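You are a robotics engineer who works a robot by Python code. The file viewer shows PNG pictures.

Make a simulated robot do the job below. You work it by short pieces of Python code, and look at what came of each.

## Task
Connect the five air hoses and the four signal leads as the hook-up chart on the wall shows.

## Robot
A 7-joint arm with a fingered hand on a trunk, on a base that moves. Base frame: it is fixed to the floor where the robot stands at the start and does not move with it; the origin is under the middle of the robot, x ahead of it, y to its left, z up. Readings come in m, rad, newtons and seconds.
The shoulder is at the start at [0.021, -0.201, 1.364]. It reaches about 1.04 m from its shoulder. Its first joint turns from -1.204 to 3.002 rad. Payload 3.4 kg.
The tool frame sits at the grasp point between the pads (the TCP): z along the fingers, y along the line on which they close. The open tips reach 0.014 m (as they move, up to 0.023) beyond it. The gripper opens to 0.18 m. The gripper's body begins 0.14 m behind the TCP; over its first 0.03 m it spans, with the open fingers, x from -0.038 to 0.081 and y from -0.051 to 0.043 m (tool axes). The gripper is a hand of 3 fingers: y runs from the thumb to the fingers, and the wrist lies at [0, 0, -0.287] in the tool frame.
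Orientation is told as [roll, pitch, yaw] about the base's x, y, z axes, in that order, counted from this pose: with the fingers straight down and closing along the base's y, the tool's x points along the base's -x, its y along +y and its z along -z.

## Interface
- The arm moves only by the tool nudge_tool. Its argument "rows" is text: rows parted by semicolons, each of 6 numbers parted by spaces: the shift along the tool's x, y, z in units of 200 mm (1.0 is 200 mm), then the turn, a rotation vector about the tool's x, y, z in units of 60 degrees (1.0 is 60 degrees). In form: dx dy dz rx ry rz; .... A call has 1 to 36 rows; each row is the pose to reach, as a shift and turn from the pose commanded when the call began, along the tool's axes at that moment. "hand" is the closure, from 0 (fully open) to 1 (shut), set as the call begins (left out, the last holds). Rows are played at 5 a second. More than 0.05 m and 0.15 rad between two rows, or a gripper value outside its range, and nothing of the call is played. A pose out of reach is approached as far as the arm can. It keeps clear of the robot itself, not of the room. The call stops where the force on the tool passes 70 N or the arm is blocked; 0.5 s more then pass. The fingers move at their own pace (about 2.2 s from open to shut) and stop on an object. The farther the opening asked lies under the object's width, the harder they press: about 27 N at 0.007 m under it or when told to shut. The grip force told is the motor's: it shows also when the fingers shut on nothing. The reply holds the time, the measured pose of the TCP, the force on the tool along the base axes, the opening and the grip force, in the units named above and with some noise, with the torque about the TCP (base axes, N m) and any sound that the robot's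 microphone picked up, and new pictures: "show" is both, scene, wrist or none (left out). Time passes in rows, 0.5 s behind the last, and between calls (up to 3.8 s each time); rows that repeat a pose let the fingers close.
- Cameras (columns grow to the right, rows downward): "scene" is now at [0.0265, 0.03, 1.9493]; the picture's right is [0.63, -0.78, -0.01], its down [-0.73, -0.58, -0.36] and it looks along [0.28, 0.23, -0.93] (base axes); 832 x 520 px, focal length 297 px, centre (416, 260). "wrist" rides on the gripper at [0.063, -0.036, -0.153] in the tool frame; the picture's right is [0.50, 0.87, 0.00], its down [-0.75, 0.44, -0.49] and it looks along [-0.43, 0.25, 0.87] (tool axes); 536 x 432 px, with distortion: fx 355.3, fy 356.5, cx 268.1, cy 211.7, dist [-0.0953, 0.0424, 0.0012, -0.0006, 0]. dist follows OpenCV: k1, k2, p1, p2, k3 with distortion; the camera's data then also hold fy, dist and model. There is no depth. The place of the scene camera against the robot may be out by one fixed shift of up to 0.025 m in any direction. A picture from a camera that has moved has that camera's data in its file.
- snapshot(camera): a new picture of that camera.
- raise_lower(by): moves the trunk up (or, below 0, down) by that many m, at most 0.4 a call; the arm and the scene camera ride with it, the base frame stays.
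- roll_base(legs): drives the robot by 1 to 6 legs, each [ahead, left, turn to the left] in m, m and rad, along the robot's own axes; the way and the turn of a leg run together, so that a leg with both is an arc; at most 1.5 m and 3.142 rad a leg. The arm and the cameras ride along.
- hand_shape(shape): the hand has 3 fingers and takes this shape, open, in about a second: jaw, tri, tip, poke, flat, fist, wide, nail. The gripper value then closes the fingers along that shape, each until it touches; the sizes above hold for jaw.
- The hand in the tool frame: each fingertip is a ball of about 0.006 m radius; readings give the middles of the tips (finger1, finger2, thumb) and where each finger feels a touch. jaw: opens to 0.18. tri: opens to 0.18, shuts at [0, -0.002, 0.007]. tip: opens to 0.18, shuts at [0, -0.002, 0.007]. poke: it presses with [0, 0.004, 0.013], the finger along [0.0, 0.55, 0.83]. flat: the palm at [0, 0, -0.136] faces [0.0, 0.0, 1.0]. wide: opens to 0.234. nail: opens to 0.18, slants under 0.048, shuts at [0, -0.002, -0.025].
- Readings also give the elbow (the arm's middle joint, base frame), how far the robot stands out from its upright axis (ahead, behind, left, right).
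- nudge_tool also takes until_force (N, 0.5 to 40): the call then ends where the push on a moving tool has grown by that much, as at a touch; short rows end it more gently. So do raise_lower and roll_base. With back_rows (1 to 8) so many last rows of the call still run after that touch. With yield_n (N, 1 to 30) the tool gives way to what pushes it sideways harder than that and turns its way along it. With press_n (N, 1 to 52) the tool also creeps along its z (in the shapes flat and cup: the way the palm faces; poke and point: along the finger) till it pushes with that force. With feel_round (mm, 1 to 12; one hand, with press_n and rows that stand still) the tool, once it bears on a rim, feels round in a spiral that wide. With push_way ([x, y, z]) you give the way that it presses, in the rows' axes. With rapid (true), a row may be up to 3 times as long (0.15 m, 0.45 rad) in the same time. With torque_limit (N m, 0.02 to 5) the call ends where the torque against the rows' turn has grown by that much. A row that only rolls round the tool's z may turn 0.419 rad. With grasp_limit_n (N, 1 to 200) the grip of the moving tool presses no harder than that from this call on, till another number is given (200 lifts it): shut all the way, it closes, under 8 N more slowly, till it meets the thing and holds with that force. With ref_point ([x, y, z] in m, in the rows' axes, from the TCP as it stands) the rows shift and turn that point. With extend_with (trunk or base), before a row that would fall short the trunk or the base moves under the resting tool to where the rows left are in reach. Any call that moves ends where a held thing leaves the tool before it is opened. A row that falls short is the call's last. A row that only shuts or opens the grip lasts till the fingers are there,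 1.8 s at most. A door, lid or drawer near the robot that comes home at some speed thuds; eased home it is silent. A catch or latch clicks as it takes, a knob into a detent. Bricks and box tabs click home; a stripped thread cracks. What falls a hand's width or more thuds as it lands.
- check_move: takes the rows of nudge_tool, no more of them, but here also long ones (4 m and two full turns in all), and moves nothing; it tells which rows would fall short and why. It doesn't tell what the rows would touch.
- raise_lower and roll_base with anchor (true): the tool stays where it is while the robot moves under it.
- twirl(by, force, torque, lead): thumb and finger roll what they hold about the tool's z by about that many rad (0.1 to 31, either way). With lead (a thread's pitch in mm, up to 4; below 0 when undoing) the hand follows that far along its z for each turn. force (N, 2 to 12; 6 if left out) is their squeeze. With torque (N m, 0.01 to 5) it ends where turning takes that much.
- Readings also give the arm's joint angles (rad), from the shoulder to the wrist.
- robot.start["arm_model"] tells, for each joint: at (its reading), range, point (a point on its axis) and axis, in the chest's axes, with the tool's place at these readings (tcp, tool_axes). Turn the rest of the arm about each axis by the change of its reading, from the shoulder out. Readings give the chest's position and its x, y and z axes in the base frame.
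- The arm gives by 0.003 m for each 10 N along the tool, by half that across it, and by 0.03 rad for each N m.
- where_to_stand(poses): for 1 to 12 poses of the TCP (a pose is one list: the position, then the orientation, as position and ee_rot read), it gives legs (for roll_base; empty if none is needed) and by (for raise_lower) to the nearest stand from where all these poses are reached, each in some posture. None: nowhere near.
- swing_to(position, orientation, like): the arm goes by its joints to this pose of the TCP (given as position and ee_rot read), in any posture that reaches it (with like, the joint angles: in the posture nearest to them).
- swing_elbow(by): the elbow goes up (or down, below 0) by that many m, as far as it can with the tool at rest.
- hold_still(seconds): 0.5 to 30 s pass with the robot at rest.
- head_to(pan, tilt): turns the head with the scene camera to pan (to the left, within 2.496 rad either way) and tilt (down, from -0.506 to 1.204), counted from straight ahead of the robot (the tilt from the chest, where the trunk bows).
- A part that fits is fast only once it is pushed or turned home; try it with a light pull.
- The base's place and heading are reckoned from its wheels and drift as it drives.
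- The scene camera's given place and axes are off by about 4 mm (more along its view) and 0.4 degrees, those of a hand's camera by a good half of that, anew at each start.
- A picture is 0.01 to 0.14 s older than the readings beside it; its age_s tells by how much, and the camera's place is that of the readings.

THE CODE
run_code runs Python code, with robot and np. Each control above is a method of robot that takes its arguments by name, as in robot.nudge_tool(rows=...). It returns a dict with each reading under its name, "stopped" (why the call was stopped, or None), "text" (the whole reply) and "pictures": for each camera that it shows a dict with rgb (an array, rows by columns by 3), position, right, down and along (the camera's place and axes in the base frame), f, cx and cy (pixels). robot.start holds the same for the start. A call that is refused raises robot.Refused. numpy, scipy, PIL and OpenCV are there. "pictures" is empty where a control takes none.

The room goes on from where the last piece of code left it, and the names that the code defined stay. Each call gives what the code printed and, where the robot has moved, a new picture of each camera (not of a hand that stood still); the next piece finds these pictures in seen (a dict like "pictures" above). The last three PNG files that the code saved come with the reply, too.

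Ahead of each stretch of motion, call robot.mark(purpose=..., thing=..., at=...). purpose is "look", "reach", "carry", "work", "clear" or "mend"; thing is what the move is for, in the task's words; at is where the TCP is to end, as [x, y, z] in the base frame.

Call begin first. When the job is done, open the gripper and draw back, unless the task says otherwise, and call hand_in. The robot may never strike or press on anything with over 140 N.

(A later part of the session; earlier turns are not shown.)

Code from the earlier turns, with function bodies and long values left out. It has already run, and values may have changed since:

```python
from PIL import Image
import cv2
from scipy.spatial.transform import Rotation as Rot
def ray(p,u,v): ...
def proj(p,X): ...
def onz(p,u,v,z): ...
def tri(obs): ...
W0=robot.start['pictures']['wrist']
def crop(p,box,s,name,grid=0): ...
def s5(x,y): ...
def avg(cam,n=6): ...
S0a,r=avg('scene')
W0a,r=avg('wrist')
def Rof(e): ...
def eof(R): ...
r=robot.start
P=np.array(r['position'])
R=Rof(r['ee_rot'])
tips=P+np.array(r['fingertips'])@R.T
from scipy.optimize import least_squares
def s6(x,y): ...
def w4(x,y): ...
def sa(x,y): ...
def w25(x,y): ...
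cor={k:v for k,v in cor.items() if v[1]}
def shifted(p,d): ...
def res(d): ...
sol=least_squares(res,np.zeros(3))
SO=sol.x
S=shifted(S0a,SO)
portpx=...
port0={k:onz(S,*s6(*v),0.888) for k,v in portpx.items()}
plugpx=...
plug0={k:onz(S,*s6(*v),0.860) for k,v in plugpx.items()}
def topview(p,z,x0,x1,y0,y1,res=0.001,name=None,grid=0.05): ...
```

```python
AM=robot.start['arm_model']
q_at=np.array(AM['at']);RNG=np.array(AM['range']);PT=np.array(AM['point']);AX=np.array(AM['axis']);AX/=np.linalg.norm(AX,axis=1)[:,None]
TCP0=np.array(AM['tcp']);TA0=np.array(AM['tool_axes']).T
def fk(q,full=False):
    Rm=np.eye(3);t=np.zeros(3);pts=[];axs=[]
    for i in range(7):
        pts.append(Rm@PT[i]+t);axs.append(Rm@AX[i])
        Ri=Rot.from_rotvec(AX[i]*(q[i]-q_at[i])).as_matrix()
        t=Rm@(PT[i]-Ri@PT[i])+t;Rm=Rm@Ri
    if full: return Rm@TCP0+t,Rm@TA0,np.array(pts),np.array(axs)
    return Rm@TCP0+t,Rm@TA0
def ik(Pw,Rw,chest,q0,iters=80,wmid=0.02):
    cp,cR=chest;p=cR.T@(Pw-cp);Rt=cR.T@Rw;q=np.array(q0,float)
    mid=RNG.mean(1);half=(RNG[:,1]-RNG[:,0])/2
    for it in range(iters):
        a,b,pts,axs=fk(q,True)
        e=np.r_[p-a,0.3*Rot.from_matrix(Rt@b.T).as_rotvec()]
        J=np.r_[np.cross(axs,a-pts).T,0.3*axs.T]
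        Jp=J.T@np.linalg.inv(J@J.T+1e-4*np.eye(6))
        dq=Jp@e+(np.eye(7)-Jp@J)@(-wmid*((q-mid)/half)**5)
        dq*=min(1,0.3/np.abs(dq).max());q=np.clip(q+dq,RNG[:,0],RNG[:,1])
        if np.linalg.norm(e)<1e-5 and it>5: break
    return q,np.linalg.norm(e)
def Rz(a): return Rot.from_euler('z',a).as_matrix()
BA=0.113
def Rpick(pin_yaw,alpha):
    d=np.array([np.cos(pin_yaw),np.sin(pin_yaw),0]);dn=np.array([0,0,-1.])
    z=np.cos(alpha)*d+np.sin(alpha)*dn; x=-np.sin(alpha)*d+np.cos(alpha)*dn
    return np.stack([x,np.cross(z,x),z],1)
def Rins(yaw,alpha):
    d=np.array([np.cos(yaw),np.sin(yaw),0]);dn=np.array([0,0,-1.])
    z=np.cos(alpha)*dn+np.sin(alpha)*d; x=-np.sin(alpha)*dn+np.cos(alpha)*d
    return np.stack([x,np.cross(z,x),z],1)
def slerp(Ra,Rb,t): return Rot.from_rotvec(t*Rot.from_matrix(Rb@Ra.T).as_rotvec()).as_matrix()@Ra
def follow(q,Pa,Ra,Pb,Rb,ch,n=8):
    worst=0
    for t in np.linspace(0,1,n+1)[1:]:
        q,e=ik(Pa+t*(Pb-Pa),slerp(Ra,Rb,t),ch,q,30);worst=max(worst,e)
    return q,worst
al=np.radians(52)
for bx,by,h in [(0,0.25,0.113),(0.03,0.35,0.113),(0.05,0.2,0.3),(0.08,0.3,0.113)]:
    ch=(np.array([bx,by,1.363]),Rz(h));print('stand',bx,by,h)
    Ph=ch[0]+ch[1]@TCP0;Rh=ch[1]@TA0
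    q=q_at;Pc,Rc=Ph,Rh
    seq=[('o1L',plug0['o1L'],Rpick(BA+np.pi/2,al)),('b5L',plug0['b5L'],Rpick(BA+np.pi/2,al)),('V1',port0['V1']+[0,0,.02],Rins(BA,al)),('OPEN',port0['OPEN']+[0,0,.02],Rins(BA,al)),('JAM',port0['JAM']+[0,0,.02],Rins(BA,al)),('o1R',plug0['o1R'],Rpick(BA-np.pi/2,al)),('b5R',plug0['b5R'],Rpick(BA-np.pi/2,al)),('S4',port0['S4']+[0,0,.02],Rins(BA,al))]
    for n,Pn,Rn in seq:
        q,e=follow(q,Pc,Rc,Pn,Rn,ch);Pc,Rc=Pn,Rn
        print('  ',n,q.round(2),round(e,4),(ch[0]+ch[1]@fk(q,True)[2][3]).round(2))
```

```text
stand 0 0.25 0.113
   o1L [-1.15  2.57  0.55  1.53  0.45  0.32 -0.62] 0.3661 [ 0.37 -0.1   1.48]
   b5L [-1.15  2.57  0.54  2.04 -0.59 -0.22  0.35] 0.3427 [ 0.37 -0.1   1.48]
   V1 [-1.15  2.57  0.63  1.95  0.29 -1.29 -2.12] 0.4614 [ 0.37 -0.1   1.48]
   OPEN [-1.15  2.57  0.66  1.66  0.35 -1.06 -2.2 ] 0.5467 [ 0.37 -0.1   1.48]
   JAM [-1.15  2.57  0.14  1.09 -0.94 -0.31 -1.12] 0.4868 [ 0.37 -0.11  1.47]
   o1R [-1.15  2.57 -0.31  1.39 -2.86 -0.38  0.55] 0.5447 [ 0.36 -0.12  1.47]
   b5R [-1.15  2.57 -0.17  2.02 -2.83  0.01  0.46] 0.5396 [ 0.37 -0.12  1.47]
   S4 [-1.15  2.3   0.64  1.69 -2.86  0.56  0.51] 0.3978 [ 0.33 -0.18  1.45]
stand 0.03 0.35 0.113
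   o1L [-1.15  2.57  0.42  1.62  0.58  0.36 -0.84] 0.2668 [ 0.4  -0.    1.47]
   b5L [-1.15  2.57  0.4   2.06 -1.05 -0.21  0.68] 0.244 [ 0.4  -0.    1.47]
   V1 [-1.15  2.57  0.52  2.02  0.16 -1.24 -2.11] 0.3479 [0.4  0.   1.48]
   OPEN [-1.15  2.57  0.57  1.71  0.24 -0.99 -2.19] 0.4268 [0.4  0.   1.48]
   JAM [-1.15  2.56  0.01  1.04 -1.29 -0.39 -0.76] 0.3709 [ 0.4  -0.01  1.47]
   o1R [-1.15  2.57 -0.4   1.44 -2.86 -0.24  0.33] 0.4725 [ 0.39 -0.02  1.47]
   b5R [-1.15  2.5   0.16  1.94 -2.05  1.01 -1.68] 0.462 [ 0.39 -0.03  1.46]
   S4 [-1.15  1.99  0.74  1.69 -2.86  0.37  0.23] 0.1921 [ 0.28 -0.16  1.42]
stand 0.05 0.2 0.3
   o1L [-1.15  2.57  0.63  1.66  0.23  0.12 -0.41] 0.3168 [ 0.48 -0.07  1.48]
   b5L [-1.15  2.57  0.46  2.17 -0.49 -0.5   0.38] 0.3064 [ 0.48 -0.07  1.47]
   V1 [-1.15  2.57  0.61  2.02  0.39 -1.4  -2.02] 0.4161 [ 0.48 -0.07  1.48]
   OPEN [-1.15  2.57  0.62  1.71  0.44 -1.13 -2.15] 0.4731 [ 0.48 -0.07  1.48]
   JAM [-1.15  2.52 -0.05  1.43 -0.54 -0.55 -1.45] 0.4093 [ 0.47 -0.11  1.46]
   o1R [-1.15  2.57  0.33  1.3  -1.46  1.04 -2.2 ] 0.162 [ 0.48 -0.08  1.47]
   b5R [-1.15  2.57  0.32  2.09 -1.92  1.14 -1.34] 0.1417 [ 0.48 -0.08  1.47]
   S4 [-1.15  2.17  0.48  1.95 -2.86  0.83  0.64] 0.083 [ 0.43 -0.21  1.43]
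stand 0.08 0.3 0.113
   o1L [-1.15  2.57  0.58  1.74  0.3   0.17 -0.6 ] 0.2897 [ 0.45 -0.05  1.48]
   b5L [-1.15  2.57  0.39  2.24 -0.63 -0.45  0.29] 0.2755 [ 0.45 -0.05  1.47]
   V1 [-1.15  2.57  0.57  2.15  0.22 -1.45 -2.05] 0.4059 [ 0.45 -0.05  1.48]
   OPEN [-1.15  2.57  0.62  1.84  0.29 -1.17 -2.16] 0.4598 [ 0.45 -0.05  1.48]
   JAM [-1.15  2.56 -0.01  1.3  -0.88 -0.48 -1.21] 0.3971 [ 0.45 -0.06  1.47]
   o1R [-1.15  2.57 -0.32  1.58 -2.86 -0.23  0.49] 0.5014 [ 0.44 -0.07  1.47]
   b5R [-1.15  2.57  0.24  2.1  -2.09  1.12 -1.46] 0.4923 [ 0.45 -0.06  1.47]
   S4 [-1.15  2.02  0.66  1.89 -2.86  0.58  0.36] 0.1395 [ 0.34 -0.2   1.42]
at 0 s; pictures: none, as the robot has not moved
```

```python
MID=RNG.mean(1);HALF=(RNG[:,1]-RNG[:,0])/2
def ik(Pw,Rw,chest,q0,iters=30,wmid=0.004,wq=0.004):
    cp,cR=chest;p=cR.T@(Pw-cp);Rt=cR.T@Rw;q0=np.clip(np.array(q0,float),RNG[:,0]+1e-3,RNG[:,1]-1e-3)
    def f(q):
        a,b=fk(q)
        return np.r_[a-p,0.3*Rot.from_matrix(b@Rt.T).as_rotvec(),wq*(q-q0),wmid*((q-MID)/HALF)**3]
    def jac(q):
        a,b,pts,axs=fk(q,True)
        return np.r_[np.cross(axs,a-pts).T,0.3*axs.T,wq*np.eye(7),np.diag(3*wmid*((q-MID)/HALF)**2/HALF)]
    s=least_squares(f,q0,jac,bounds=(RNG[:,0],RNG[:,1]),max_nfev=iters)
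    return s.x,np.linalg.norm(s.fun[:6])
def rows_rel(P0,R0_,poses):
    out=[]
    for Pn,Rn in poses:
        d=R0_.T@(Pn-P0)/0.2; w=Rot.from_matrix(R0_.T@Rn).as_rotvec()/np.radians(60)
        out.append(' '.join('%.5f'%v for v in np.r_[d,w]))
    return '; '.join(out)
seq=[('o1L',plug0['o1L'],Rpick(BA+np.pi/2,al)),('b5L',plug0['b5L'],Rpick(BA+np.pi/2,al)),('V1',port0['V1']+[0,0,.02],Rins(BA,al)),('OPEN',port0['OPEN']+[0,0,.02],Rins(BA,al)),('JAM',port0['JAM']+[0,0,.02],Rins(BA,al)),('o1R',plug0['o1R'],Rpick(BA-np.pi/2,al)),('b5R',plug0['b5R'],Rpick(BA-np.pi/2,al)),('S4',port0['S4']+[0,0,.02],Rins(BA,al))]
for bx,by,h,cz in [(0,0.25,0.113,1.363),(0.03,0.35,0.113,1.363),(0.03,0.45,0.113,1.363),(0.03,0.35,0.113,1.25)]:
    ch=(np.array([bx,by,cz]),Rz(h));print('stand',bx,by,h,cz)
    Ph=ch[0]+ch[1]@TCP0;Rh=ch[1]@TA0
    q=q_at;Pc,Rc=Ph,Rh
    for n,Pn,Rn in seq:
        q,e=follow(q,Pc,Rc,Pn,Rn,ch);Pc,Rc=Pn,Rn
        print('  ',n,q.round(2),round(e,4),(ch[0]+ch[1]@fk(q,True)[2][3]).round(2))
print(robot.where_to_stand(poses=[list(p)+list(eof(Rn)) for n,p,Rn in seq]))
```

```text
stand 0 0.25 0.113 1.363
   o1L [-1.15  2.57  0.59  2.07  1.53 -0.07 -1.73] 0.2069 [ 0.37 -0.1   1.48]
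   b5L [-1.15  2.57  0.46  2.34  0.63 -0.09 -0.89] 0.1962 [ 0.37 -0.1   1.47]
   V1 [-1.15  2.57  0.53  2.07  0.18 -0.61 -2.4 ] 0.2263 [ 0.37 -0.1   1.48]
   OPEN [-1.15  2.57  0.57  1.9   0.25 -0.47 -2.48] 0.2883 [ 0.37 -0.1   1.48]
   JAM [-1.15  2.57  0.06  1.38 -0.78 -0.24 -1.35] 0.2528 [ 0.37 -0.11  1.47]
   o1R [-1.15  2.57  0.32  1.44 -1.54  0.84 -2.4 ] 0.1249 [ 0.37 -0.1   1.47]
   b5R [-1.15  2.57  0.25  1.98 -1.86  0.98 -1.78] 0.1102 [ 0.37 -0.11  1.47]
   S4 [-1.15  2.56  0.32  1.69 -2.86  0.46  0.68] 0.0534 [ 0.37 -0.1   1.47]
stand 0.03 0.35 0.113 1.363
   o1L [-1.15  2.57  0.49  2.07  1.6  -0.02 -1.86] 0.1406 [0.4  0.   1.47]
   b5L [-1.15  2.57  0.47  2.35  2.74  0.11 -3.  ] 0.1295 [ 0.4  -0.    1.47]
   V1 [-1.15  2.57  0.41  2.09  0.08 -0.68 -2.3 ] 0.1599 [ 0.4  -0.    1.47]
   OPEN [-1.15  2.57  0.48  1.9   0.17 -0.5  -2.39] 0.2156 [0.4  0.   1.47]
   JAM [-1.15  2.55 -0.05  1.28 -1.25 -0.27 -0.85] 0.1837 [ 0.4  -0.02  1.47]
   o1R [-1.15  2.57  0.14  1.4  -1.48  0.74 -2.46] 0.117 [ 0.4  -0.01  1.47]
   b5R [-1.15  2.47  0.09  1.98 -2.03  0.92 -1.74] 0.0783 [ 0.38 -0.04  1.46]
   S4 [-1.15  2.18  0.41  1.65 -2.86  0.32  0.29] 0.0437 [ 0.32 -0.12  1.43]
stand 0.03 0.45 0.113 1.363
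   o1L [-1.15  2.57  0.22  1.94  0.87  0.24 -1.25] 0.0979 [0.4  0.09 1.47]
   b5L [-1.15  2.57  0.3   2.37  2.48  0.17 -2.86] 0.0855 [0.4  0.1  1.47]
   V1 [-1.15  2.57  0.28  2.06 -0.05 -0.71 -2.17] 0.1067 [0.4  0.09 1.47]
   OPEN [-1.15  2.57  0.38  1.84  0.06 -0.49 -2.28] 0.1604 [0.4  0.1  1.47]
   JAM [-1.15  2.37  0.1   1.16 -2.02 -0.18 -0.29] 0.1341 [0.37 0.03 1.45]
   o1R [-1.15  2.55 -0.04  1.31 -1.34  0.59 -2.62] 0.1253 [0.4  0.08 1.47]
   b5R [-1.15  2.18  0.11  1.85 -2.19  0.99 -1.97] 0.0734 [ 0.32 -0.03  1.43]
   S4 [-1.15  2.21 -0.03  1.36 -1.37 -0.4  -1.07] 0.0312 [ 0.33 -0.02  1.43]
stand 0.03 0.35 0.113 1.25
   o1L [-1.15  2.57  0.44  1.83  0.18  0.31 -0.45] 0.069 [ 0.4  -0.    1.36]
   b5L [-1.15  2.57  0.38  2.3  -0.46 -0.09  0.14] 0.0558 [ 0.4  -0.    1.36]
   V1 [-1.15  2.57  0.59  2.16  0.29 -0.86 -2.47] 0.0936 [0.4  0.   1.36]
   OPEN [-1.15  2.57  0.63  1.92  0.36 -0.61 -2.59] 0.1508 [0.4  0.   1.37]
   JAM [-1.15  2.56  0.03  1.13 -1.68 -0.23 -0.42] 0.1151 [ 0.4  -0.01  1.36]
   o1R [-1.15  2.57  0.3   1.28 -1.48  1.02 -2.56] 0.1549 [ 0.4  -0.    1.36]
   b5R [-0.91  2.2   0.22  2.13 -2.01  1.3  -1.98] 0.0044 [ 0.3  -0.12  1.37]
   S4 [-1.1   1.91  0.64  1.69 -2.41  0.34 -0.42] 0.0005 [ 0.25 -0.18  1.3 ]
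{'stopped': None, 'text': 'legs: [[0.225, 0.225, 0.0]]\nby: 0.0', 'legs': [[0.225, 0.225, 0.0]], 'by': 0.0, 'pictures': {}}
at 0 s; pictures: scene, wrist
```

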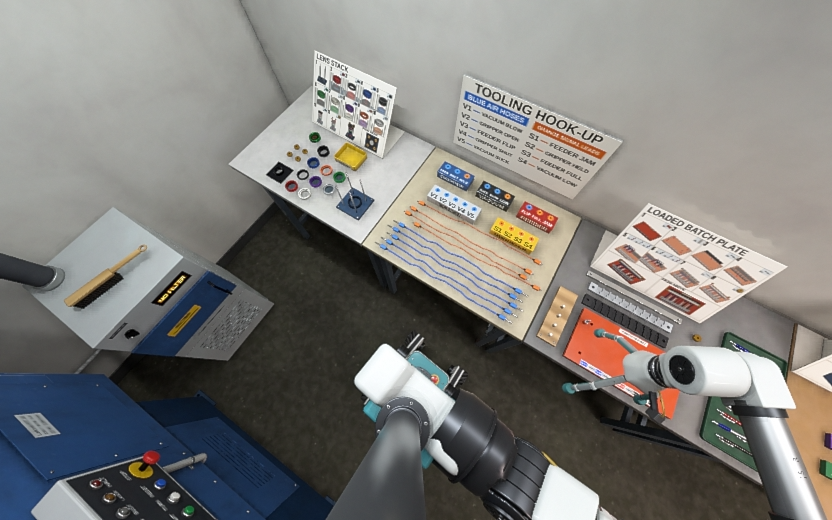

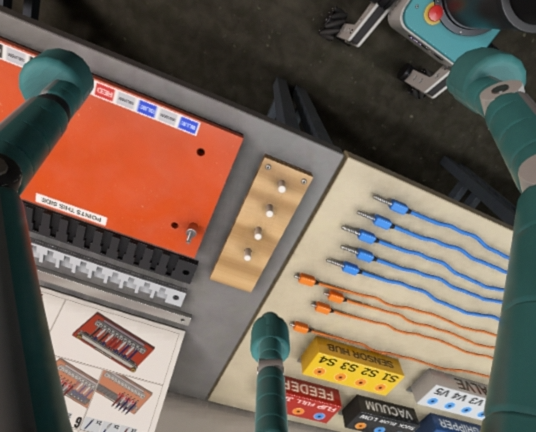

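```python
def follow(q,Pa,Ra,Pb,Rb,ch,n=8):
    worst=0
    for t in np.linspace(0,1,n+1)[1:]:
        q,e=ik(Pa+t*(Pb-Pa),slerp(Ra,Rb,t),ch,q,30);worst=max(worst,e)
    return q,worst
for bx,by,h,cz in [(0.03,0.25,0.113,1.363),(0.03,0.35,0.113,1.363),(0.08,0.3,0.113,1.363),(0.03,0.35,0.113,1.25)]:
    ch=(np.array([bx,by,cz]),Rz(h));print('stand',bx,by,h,cz)
    q=np.array([0.6,0.7,0.4,1.5,-1.0,1.0,0.5])
    for i in range(5): q,e=ik(seq[0][1],seq[0][2],ch,q)
    Pc,Rc=seq[0][1:]
    for n,Pn,Rn in seq:
        q,e=follow(q,Pc,Rc,Pn,Rn,ch);Pc,Rc=Pn,Rn
        print('  ',n,q.round(2),round(e,4),(ch[0]+ch[1]@fk(q,True)[2][3]).round(2))
```

```text
stand 0.03 0.25 0.113 1.363
   o1L [ 0.94  0.31 -1.25  1.   -1.5   0.98  0.39] 0.0 [0.39 0.   1.15]
   b5L [ 0.78  0.57 -1.42  1.85 -2.03  0.84  1.16] 0.0001 [ 0.33 -0.09  1.13]
   V1 [ 1.44  0.07 -2.03  1.44 -2.65  1.17  0.32] 0.0001 [0.45 0.1  1.3 ]
   OPEN [ 1.34 -0.08 -1.91  0.82 -2.53  0.84 -0.06] 0.0001 [0.43 0.16 1.27]
   JAM [ 1.26  0.85 -1.73  1.07 -2.26  0.3  -0.75] 0.0001 [ 0.36 -0.18  1.28]
   o1R [ 1.37  0.57 -1.96  1.01 -2.04  1.42 -2.5 ] 0.0002 [ 0.42 -0.09  1.29]
   b5R [ 1.36  0.95 -2.08  1.97 -2.24  1.64 -1.9 ] 0.0001 [ 0.34 -0.21  1.3 ]
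   S4 [ 0.76  1.1  -1.13  1.66 -2.7   0.61 -0.57] 0.0002 [ 0.25 -0.25  1.23]
stand 0.03 0.35 0.113 1.363
   o1L [ 0.86  0.51 -1.17  1.13 -1.47  1.04  0.3 ] 0.0 [0.36 0.03 1.15]
   b5L [ 0.66  0.83 -1.32  1.96 -1.9   0.81  0.93] 0.0001 [ 0.28 -0.08  1.15]
   V1 [ 1.41  0.35 -1.98  1.67 -2.78  1.18  0.27] 0.0001 [0.44 0.1  1.29]
   OPEN [ 1.38  0.18 -1.92  1.13 -2.62  0.86  0.02] 0.0001 [0.45 0.16 1.28]
   JAM [ 0.96  0.93 -1.36  0.89 -1.47  0.23 -1.8 ] 0.0007 [ 0.31 -0.1   1.23]
   o1R [ 1.35  0.73 -1.91  1.   -2.09  1.33 -2.63] 0.0 [ 0.39 -0.04  1.29]
   b5R [ 1.25  1.23 -1.94  1.97 -2.38  1.55 -2.15] 0.0 [ 0.25 -0.17  1.31]
   S4 [ 0.68  1.22 -1.08  1.51 -2.41  0.37 -0.86] 0.0003 [ 0.22 -0.18  1.25]
stand 0.08 0.3 0.113 1.363
   o1L [ 0.84  0.49 -1.21  1.28 -1.58  0.98  0.49] 0.0 [ 0.41 -0.02  1.14]
   b5L [ 0.64  0.71 -1.35  2.03 -2.12  0.87  1.17] 0.0001 [ 0.34 -0.1   1.12]
   V1 [ 1.46  0.18 -2.07  1.7  -2.72  1.29  0.42] 0.0001 [0.5  0.11 1.31]
   OPEN [ 1.41  0.09 -1.97  1.21 -2.63  0.99  0.14] 0.0001 [0.5  0.15 1.29]
   JAM [ 1.19  1.02 -1.65  1.25 -2.34  0.3  -0.73] 0.0001 [ 0.36 -0.18  1.28]
   o1R [ 1.38  0.76 -1.95  1.25 -2.11  1.43 -2.43] 0.0003 [ 0.44 -0.1   1.3 ]
   b5R [ 1.25  1.15 -2.01  2.11 -2.38  1.65 -1.94] 0.0001 [ 0.33 -0.21  1.3 ]
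   S4 [ 0.63  1.26 -1.07  1.78 -2.74  0.54 -0.5 ] 0.0003 [ 0.26 -0.24  1.26]
stand 0.03 0.35 0.113 1.25
   o1L [ 1.03  0.6  -1.21  1.32 -1.42  1.12  0.5 ] 0.0 [ 0.38 -0.    1.09]
   b5L [ 0.9   0.89 -1.33  2.16 -1.81  0.93  1.13] 0.0001 [ 0.31 -0.09  1.09]
   V1 [ 1.62  0.41 -1.94  1.82 -2.58  1.23  0.19] 0.0001 [0.45 0.08 1.26]
   OPEN [ 1.55  0.27 -1.85  1.31 -2.47  0.97 -0.09] 0.0001 [0.45 0.13 1.24]
   JAM [ 1.26  1.07 -1.54  1.1  -1.66  0.38 -1.48] 0.0002 [ 0.31 -0.14  1.19]
   o1R [ 1.56  0.84 -1.94  1.2  -2.05  1.49 -2.66] 0.0001 [ 0.38 -0.07  1.24]
   b5R [ 1.51  1.38 -1.92  2.15 -2.25  1.74 -2.29] 0.0001 [ 0.21 -0.2   1.24]
   S4 [ 1.08  1.37 -1.36  1.66 -2.2   0.48 -0.93] 0.0002 [ 0.21 -0.2   1.21]
at 0 s; pictures: none, as the robot has not moved
```

```python
for n,(u,v) in {'table foot L':(393,293),'table foot L2':(305,238),'table foot R':(483,350),'filter base':(273,305),'filter base2':(230,360),'blue':(335,505),'blue2':(225,400),'wheel1':(415,338),'wheel2':(462,370)}.items(): print(n,onz(S,u,v,0.0))
topview(S,0.0,-0.8,1.2,-0.7,1.5,0.002,'a.png',0.2);
```

```text
table foot L [0.3533 0.4768 0.    ]
table foot L2 [0.2655 1.2498 0.    ]
table foot R [ 0.4272 -0.2102  0.    ]
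filter base [-0.215   1.0528  0.    ]
filter base2 [-0.6199  0.9964  0.    ]
blue [-0.7353 -0.0407  0.    ]
blue2 [-0.7839  0.836   0.    ]
wheel1 [0.2147 0.1726 0.    ]
wheel2 [ 0.2468 -0.1758  0.    ]
at 0 s; pictures: a.png
```

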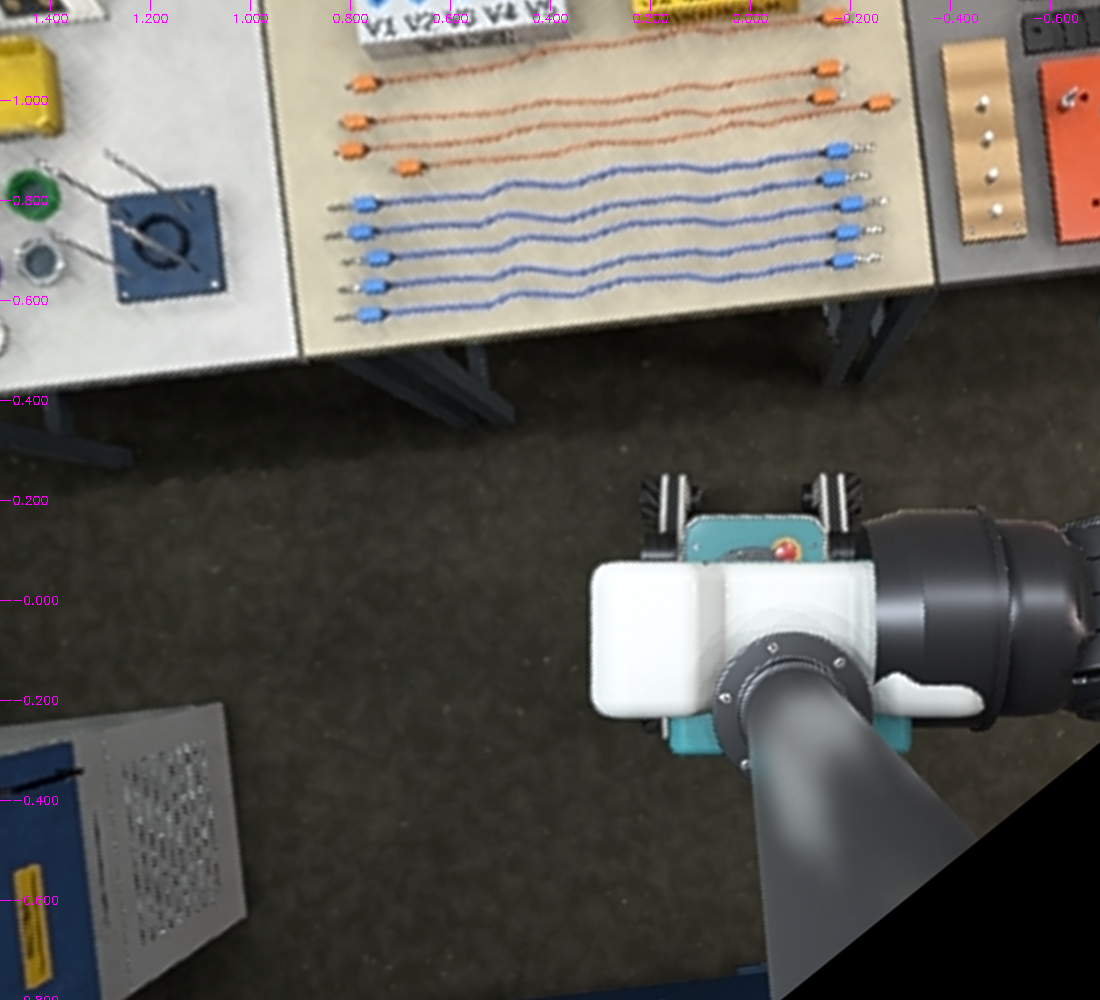

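```python
LOG=[]
ST={}
def upd(r):
    if 'position' in r:
        ST['r']=r;ST['P']=np.array(r['position']);ST['R']=Rof(r['ee_rot']);ST['q']=np.array(r['joint angles'])
        ST['chest']=(np.array(r['chest position']),np.array(r['chest axes']).T)
        LOG.append(r)
    return r
robot.mark(purpose='reach',thing='the board with the air hoses and signal leads',at=[0.425,0.0,1.148])
r=upd(robot.roll_base(legs=[[0.056,0.301,0.116]]))
print(r['text'])
r=upd(robot.head_to(pan=-0.2,tilt=1.15))
print(r['text'])
```

```text
time: 2.7
position: [0.4275, 0.0118, 1.1468]
ee_rot: [-0.001, 0.002, 0.127]
force: [-0.8, -0.3, -0.5]
torque: [0.02, 0.03, 0.01]
width: 0.1799
gripper_force: 0.1
shape: jaw
fingertips: [[0.083, 0.048, 0.0081], [-0.083, 0.0483, 0.006], [0.0, -0.096, 0.0061]]
joint angles: [-0.34, 1.803, 0.424, 2.122, -1.351, 1.52, 2.204]
elbow: [0.1946, -0.2504, 1.448]
trunk travel left (down, up): [-0.469, 0.073]
robot x, y, heading: [0.0371, 0.3111, 0.126]
stands out: [0.442, 0.268, 0.258, 0.661]
chest position: [0.0421, 0.2983, 1.3629]
chest axes: [[0.992, 0.1261, -0.0043], [-0.1261, 0.992, 0.0054], [0.005, -0.0048, 1.0]]
head pan, tilt: [0.677, 1.201]
time: 4.3
position: [0.4284, 0.01, 1.1462]
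ee_rot: [0.001, 0.002, 0.127]
force: [0.4, -0.2, 0.5]
torque: [0.0, 0.01, 0.03]
width: 0.1799
gripper_force: 0.1
shape: jaw
fingertips: [[0.083, 0.048, 0.0081], [-0.083, 0.0483, 0.006], [0.0, -0.096, 0.0061]]
joint angles: [-0.34, 1.799, 0.422, 2.121, -1.351, 1.522, 2.203]
elbow: [0.1918, -0.2522, 1.4497]
trunk travel left (down, up): [-0.469, 0.073]
robot x, y, heading: [0.0379, 0.307, 0.13]
stands out: [0.442, 0.268, 0.258, 0.661]
chest position: [0.0419, 0.2985, 1.3632]
chest axes: [[0.992, 0.1261, -0.0043], [-0.1261, 0.992, 0.0056], [0.005, -0.005, 1.0]]
head pan, tilt: [-0.199, 1.15]
at 4 s; pictures: scene, wrist
```

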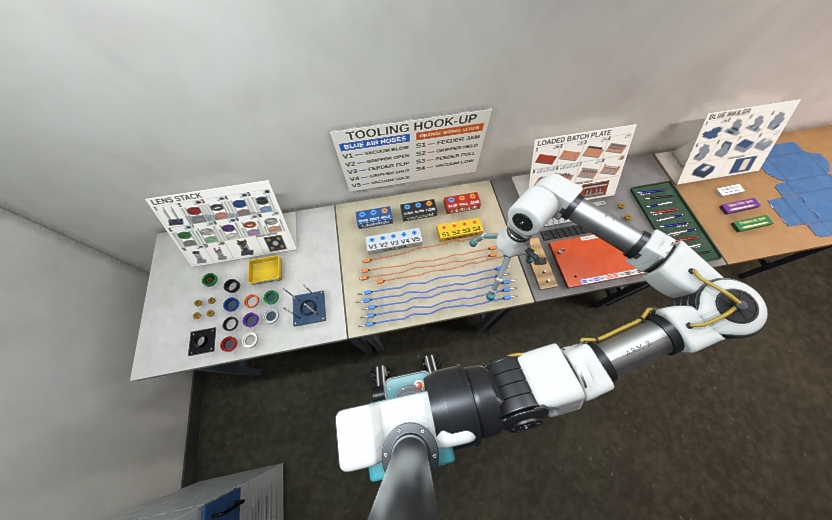

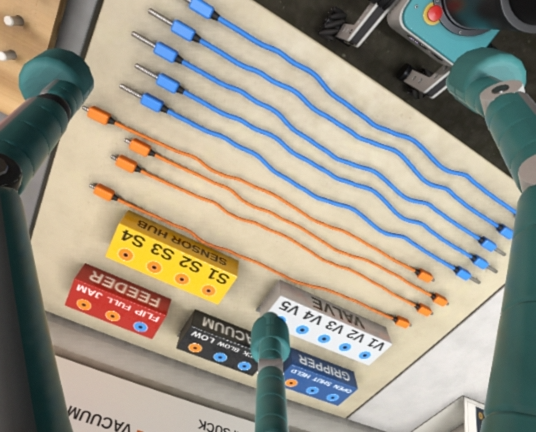

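```python
S1a,_=avg('scene'); W1a,_=avg('wrist')
for p in (seen['wrist'],W1a): print({k:v for k,v in p.items() if k!='rgb'})
print({k:v for k,v in S1a.items() if k!='rgb'})
crop(S1a,(320,100,540,340),6,'a.png',10)
im=crop(W1a,(50,190,470,420),4,'b.png',20)
im.rotate(180).save('c.png')
```

```text
{'position': array([ 0.37  , -0.0338,  1.3021]), 'right': array([-0.6041,  0.7969,  0.0024]), 'down': array([0.6945, 0.5251, 0.4918]), 'along': array([ 0.3907,  0.2987, -0.8707]), 'f': 355.3, 'cx': 268.1, 'cy': 211.7, 'fy': 356.5, 'dist': array([-0.0953,  0.0424,  0.0012, -0.0006,  0.    ]), 'model': 'radial', 'age_s': 0.028}
{'position': array([ 0.37  , -0.0338,  1.3021]), 'right': array([-0.6041,  0.7969,  0.0024]), 'down': array([0.6945, 0.5251, 0.4918]), 'along': array([ 0.3907,  0.2987, -0.8707]), 'f': 355.3, 'cx': 268.1, 'cy': 211.7, 'fy': 356.5, 'dist': array([-0.0953,  0.0424,  0.0012, -0.0006,  0.    ]), 'model': 'radial', 'age_s': 0.028}
{'position': array([0.0853, 0.2866, 1.9524]), 'right': array([-0.0727, -0.9973, -0.0052]), 'down': array([-0.911 ,  0.0685, -0.4066]), 'along': array([ 0.4059, -0.0248, -0.9136]), 'f': 296.8, 'cx': 416.0, 'cy': 260.0, 'age_s': 0.031}
at 4 s; pictures: a.png, b.png, c.png
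```

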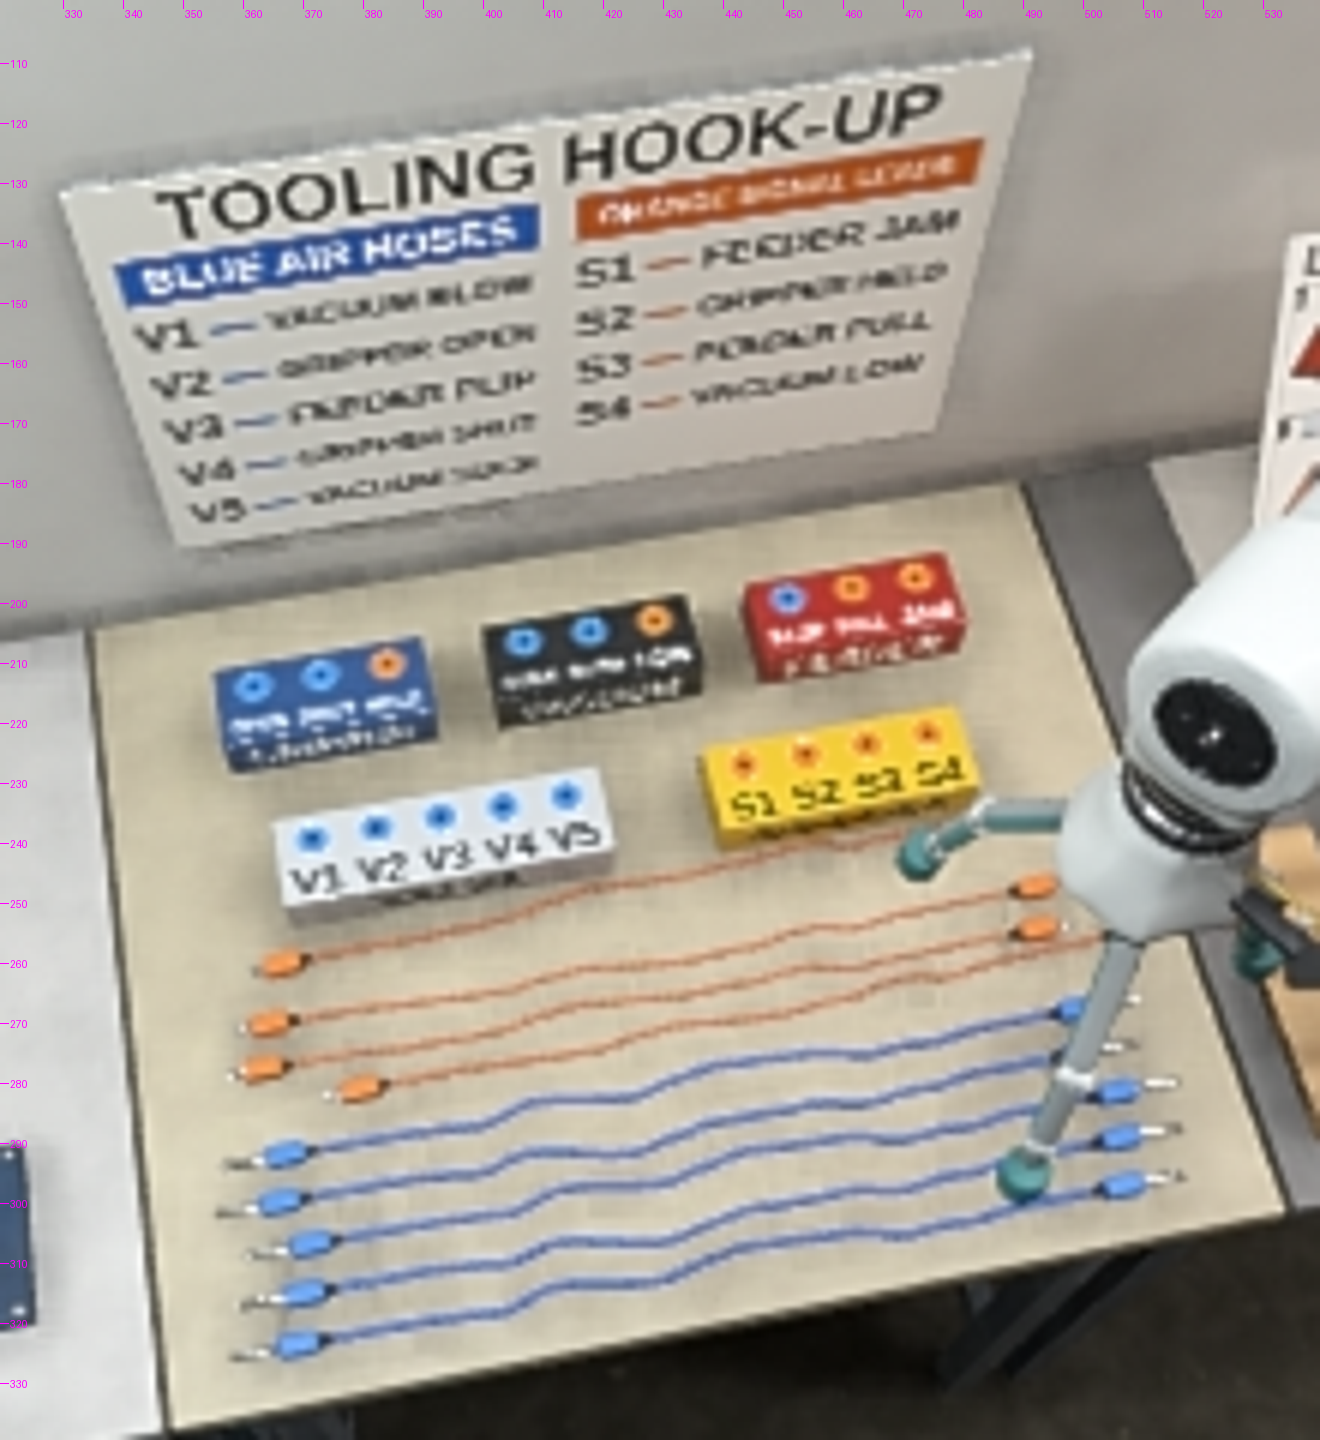

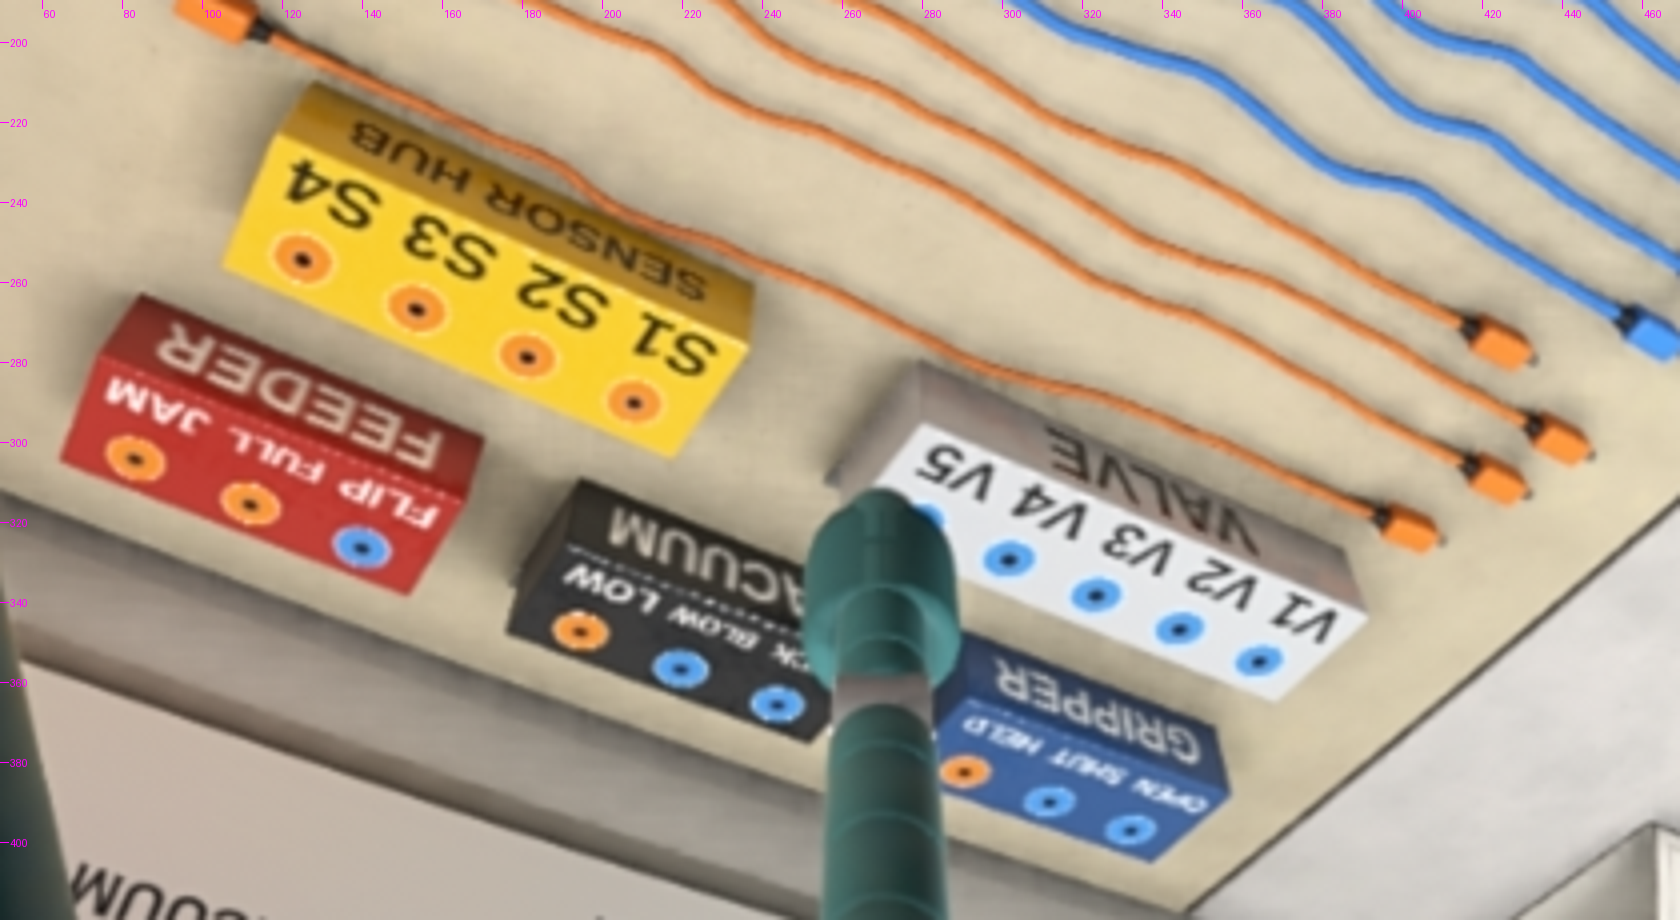

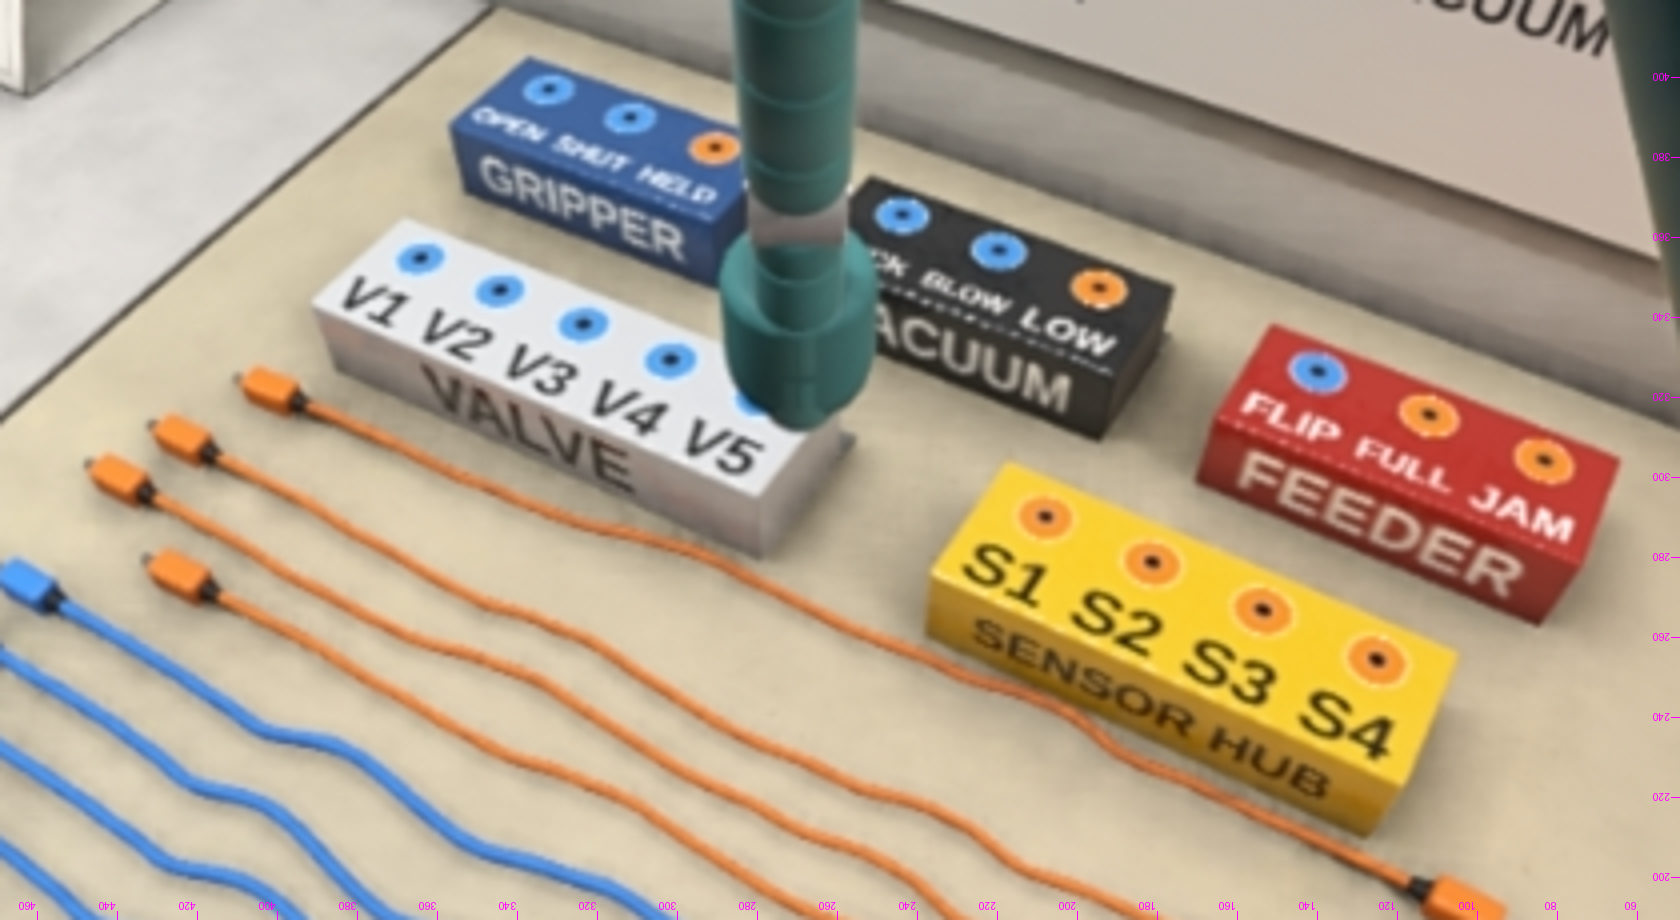

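```python
def s1(x,y): return (320+x/6-0.5,100+y/6-0.5)
def w1(x,y): return (50+x/4-0.5,190+y/4-0.5)
sp={'OPEN':(253,686),'SHUT':(319,675),'HELD':(387,664),'SUCK':(524,641),'BLOW':(589,631),'LOW':(654,620),'FLIP':(787,598),'FULL':(851,587),'JAM':(915,577),'V1':(312,839),'V2':(376,828),'V3':(440,817),'V4':(503,806),'V5':(566,795),'S1':(744,764),'S2':(806,754),'S3':(867,744),'S4':(927,733)}
wp={'S4':(303,260),'S3':(417,310),'S2':(528,357),'S1':(634,403),'V4':(1009,560),'V3':(1096,596),'V2':(1180,630),'V1':(1259,662),'JAM':(135,460),'FULL':(250,505),'FLIP':(362,549),'LOW':(581,632),'BLOW':(681,669),'SUCK':(778,705),'HELD':(965,773),'SHUT':(1050,802),'OPEN':(1131,831)}
SO1=Rz(0.13)@SO
S=shifted(S1a,SO1)
for k in wp:
    X,e=tri([(S,*s1(*sp[k])),(W1a,*w1(*wp[k]))]);print(k,X,np.round(e[0],4),onz(W1a,*w1(*wp[k]),0.888),port0[k])
for k in ['S1','S2','S3','S4','V4','V3','FLIP','FULL','LOW']:
    print(k,tri([(W0a,*cor[k][1]),(W1a,*w1(*wp[k]))]))
Rg=Rpick(BA+np.pi/2,al);Pg=plug0['o1L']-0.12*Rg[:,2]+[0,0,0.03]
print(robot.check_move(rows=rows_rel(ST['P'],ST['R'],[(Pg,Rg),(plug0['o1L'],Rg)]))['text'])
```

```text
S4 [ 0.7534 -0.0144  0.8718] 0.0008 [ 0.7381 -0.0147  0.888 ] [ 0.7301 -0.0162  0.888 ]
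S3 [0.7442 0.0308 0.8767] 0.0013 [0.7328 0.0296 0.888 ] [0.7256 0.0274 0.888 ]
S2 [0.7372 0.0756 0.879 ] 0.0021 [0.7269 0.0739 0.888 ] [0.721  0.0717 0.888 ]
S1 [0.7311 0.1203 0.8805] 0.0024 [0.7218 0.1181 0.888 ] [0.7166 0.1152 0.888 ]
V4 [0.7063 0.2905 0.8862] 0.0031 [0.701  0.2888 0.888 ] [0.6967 0.2844 0.888 ]
V3 [0.7003 0.3341 0.8872] 0.0032 [0.6958 0.3329 0.888 ] [0.6914 0.329  0.888 ]
V2 [0.6945 0.3782 0.8878] 0.0034 [0.6903 0.3772 0.888 ] [0.6863 0.3726 0.888 ]
V1 [0.6891 0.422  0.888 ] 0.0034 [0.685 0.421 0.888] [0.6811 0.4168 0.888 ]
JAM [ 0.8853 -0.0258  0.8771] 0.0008 [ 0.8728 -0.0266  0.888 ] [ 0.8635 -0.029   0.888 ]
FULL [0.8794 0.0232 0.8772] 0.0001 [0.8666 0.0217 0.888 ] [0.8573 0.0191 0.888 ]
FLIP [0.8712 0.0723 0.8795] 0.0004 [0.8607 0.0703 0.888 ] [0.8519 0.0668 0.888 ]
LOW [0.8564 0.1722 0.8822] 0.0014 [0.8479 0.1698 0.888 ] [0.8399 0.1656 0.888 ]
BLOW [0.8495 0.2203 0.8831] 0.0017 [0.8418 0.2176 0.888 ] [0.8355 0.2139 0.888 ]
SUCK [0.8425 0.2681 0.885 ] 0.0024 [0.836  0.2661 0.888 ] [0.8301 0.2615 0.888 ]
HELD [0.8291 0.3672 0.8865] 0.0025 [0.8242 0.3655 0.888 ] [0.8189 0.3605 0.888 ]
SHUT [0.8239 0.4161 0.8856] 0.0027 [0.8177 0.413  0.888 ] [0.8134 0.4087 0.888 ]
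OPEN [0.817  0.4629 0.8871] 0.0028 [0.8122 0.4611 0.888 ] [0.8076 0.4565 0.888 ]
S1 (array([0.7203, 0.1186, 0.8863]), [0.0023420494068995025, 0.0023420494068992254])
S2 (array([0.7249, 0.0743, 0.8869]), [0.0022867547101499013, 0.0022867547101500223])
S3 (array([0.7299, 0.0299, 0.8876]), [0.002517073846897018, 0.0025170738468968533])
S4 (array([ 0.7347, -0.0144,  0.8882]), [0.002526132614392145, 0.002526132614392213])
V4 (array([0.7023, 0.2918, 0.8836]), [0.001805354110509634, 0.00180535411050982])
V3 (array([0.698 , 0.3372, 0.8828]), [0.0015082530248098007, 0.001508253024810079])
FLIP (array([0.8592, 0.0708, 0.8858]), [0.002662479789012235, 0.002662479789012145])
FULL (array([0.8639, 0.022 , 0.8866]), [0.00281362705579372, 0.0028136270557933165])
LOW (array([0.8484, 0.171 , 0.8846]), [0.0022999854073526968, 0.0022999854073526725])
would fall short: row 1, 2 (row 1: joint 1, 2 at its end (1 is at the shoulder); short by 0.043 m and 0.157 rad; another posture of the arm reaches the last pose; with extend_with the robot looks for a place from which the rows are in reach)
fingertips at the last pose, as now bent (base frame): [[0.559, 0.377, 0.805], [0.544, 0.507, 0.907], [0.695, 0.458, 0.856]]
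at 4 s; pictures: scene, wrist
```

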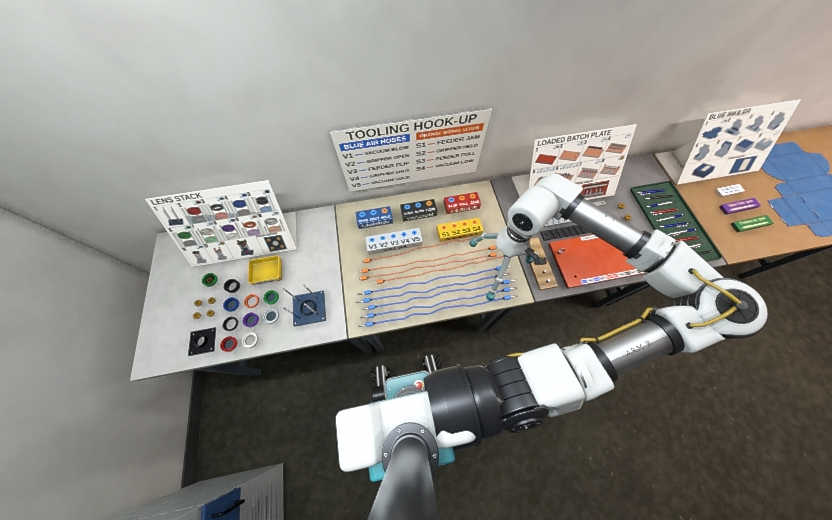

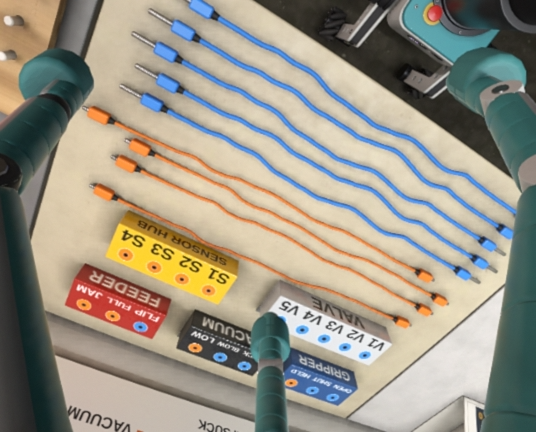

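```python
CMD={'P':None,'R':None}
def mean_pose(n):
    Ps=np.mean([r['position'] for r in LOG[-n:]],0); Rs=Rot.from_matrix([Rof(r['ee_rot']) for r in LOG[-n:]]).mean().as_matrix()
    return Ps,Rs
CMD['P'],CMD['R']=mean_pose(2)
def smooth(t): return t*t*(3-2*t)
def line(Pa,Ra,Pb,Rb,n,ease=True):
    return [(Pa+(s:=smooth(t) if ease else t)*(Pb-Pa),slerp(Ra,Rb,s)) for t in np.linspace(0,1,n+1)[1:]]
def short(r):
    ks=['time','position','force','width','gripper_force','fingertips','joint angles','stopped']
    return '\n'.join(l for l in r['text'].split('\n') if not l.startswith(('elbow','trunk','robot x','stands','chest','head','shape')))
def play(poses,show=None,**kw):
    rows=rows_rel(CMD['P'],CMD['R'],poses)
    if show: kw['show']=show
    r=upd(robot.nudge_tool(rows=rows,**kw))
    if r['stopped'] or np.linalg.norm(ST['P']-poses[-1][0])>0.008:
        CMD['P'],CMD['R']=ST['P'].copy(),ST['R'].copy()
    else: CMD['P'],CMD['R']=np.array(poses[-1][0]),np.array(poses[-1][1])
    return r
ROLL=Rz(np.radians(30))
Rg=Rpick(BA+np.pi/2,np.radians(55))@ROLL
print(Rg, Rg@np.array([0.063,-0.036,-0.153]))
Pg=plug0['o1L']+[0.005,0.003,0]-0.07*Rg[:,2]+[0,0,0.02]
Pn=CMD['P']+0.2*(Pg-CMD['P']);Rn=slerp(CMD['R'],Rg,0.2)
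poses=line(CMD['P'],CMD['R'],Pn,Rn,8)
c=robot.check_move(rows=rows_rel(CMD['P'],CMD['R'],poses));print(c['text'])
if 'short' not in c['text'].split('\n')[0] or 'no row' in c['text']:
    robot.mark(purpose='reach',thing='left plug of the first signal lead',at=list(Pg))
    r=play(poses,hand=0.83);print(r['text'])
```

```text
[[-0.4168 -0.9067 -0.0647]
 [-0.7613  0.3093  0.5699]
 [-0.4967  0.2868 -0.8192]] [ 0.0163 -0.1463  0.0837]
every row is in reach
fingertips at the last pose, as now bent (base frame): [[0.37, 0.111, 1.098], [0.527, 0.163, 1.11], [0.495, 0.001, 1.089]]
time: 7.3
position: [0.4642, 0.0896, 1.1084]
ee_rot: [0.103, -0.077, 0.322]
force: [-0.8, -0.2, 0.0]
torque: [0.01, -0.02, 0.02]
width: 0.0301
gripper_force: 0.0
shape: jaw
fingertips: [[0.0183, 0.0098, 0.0066], [-0.0175, 0.0099, 0.0073], [0.0003, -0.0223, 0.0069]]
joint angles: [-0.597, 1.995, 0.49, 2.101, -1.286, 1.155, 2.07]
elbow: [0.2503, -0.2185, 1.4913]
joints allow a turn about the tool's z of: [1.396, -5.061]
trunk travel left (down, up): [-0.469, 0.073]
robot x, y, heading: [0.0379, 0.307, 0.13]
stands out: [0.477, 0.267, 0.258, 0.638]
chest position: [0.0423, 0.299, 1.3632]
chest axes: [[0.992, 0.1261, -0.0047], [-0.1261, 0.992, 0.0053], [0.0053, -0.0047, 1.0]]
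head pan, tilt: [-0.199, 1.15]
at 7 s; pictures: scene, wrist
```

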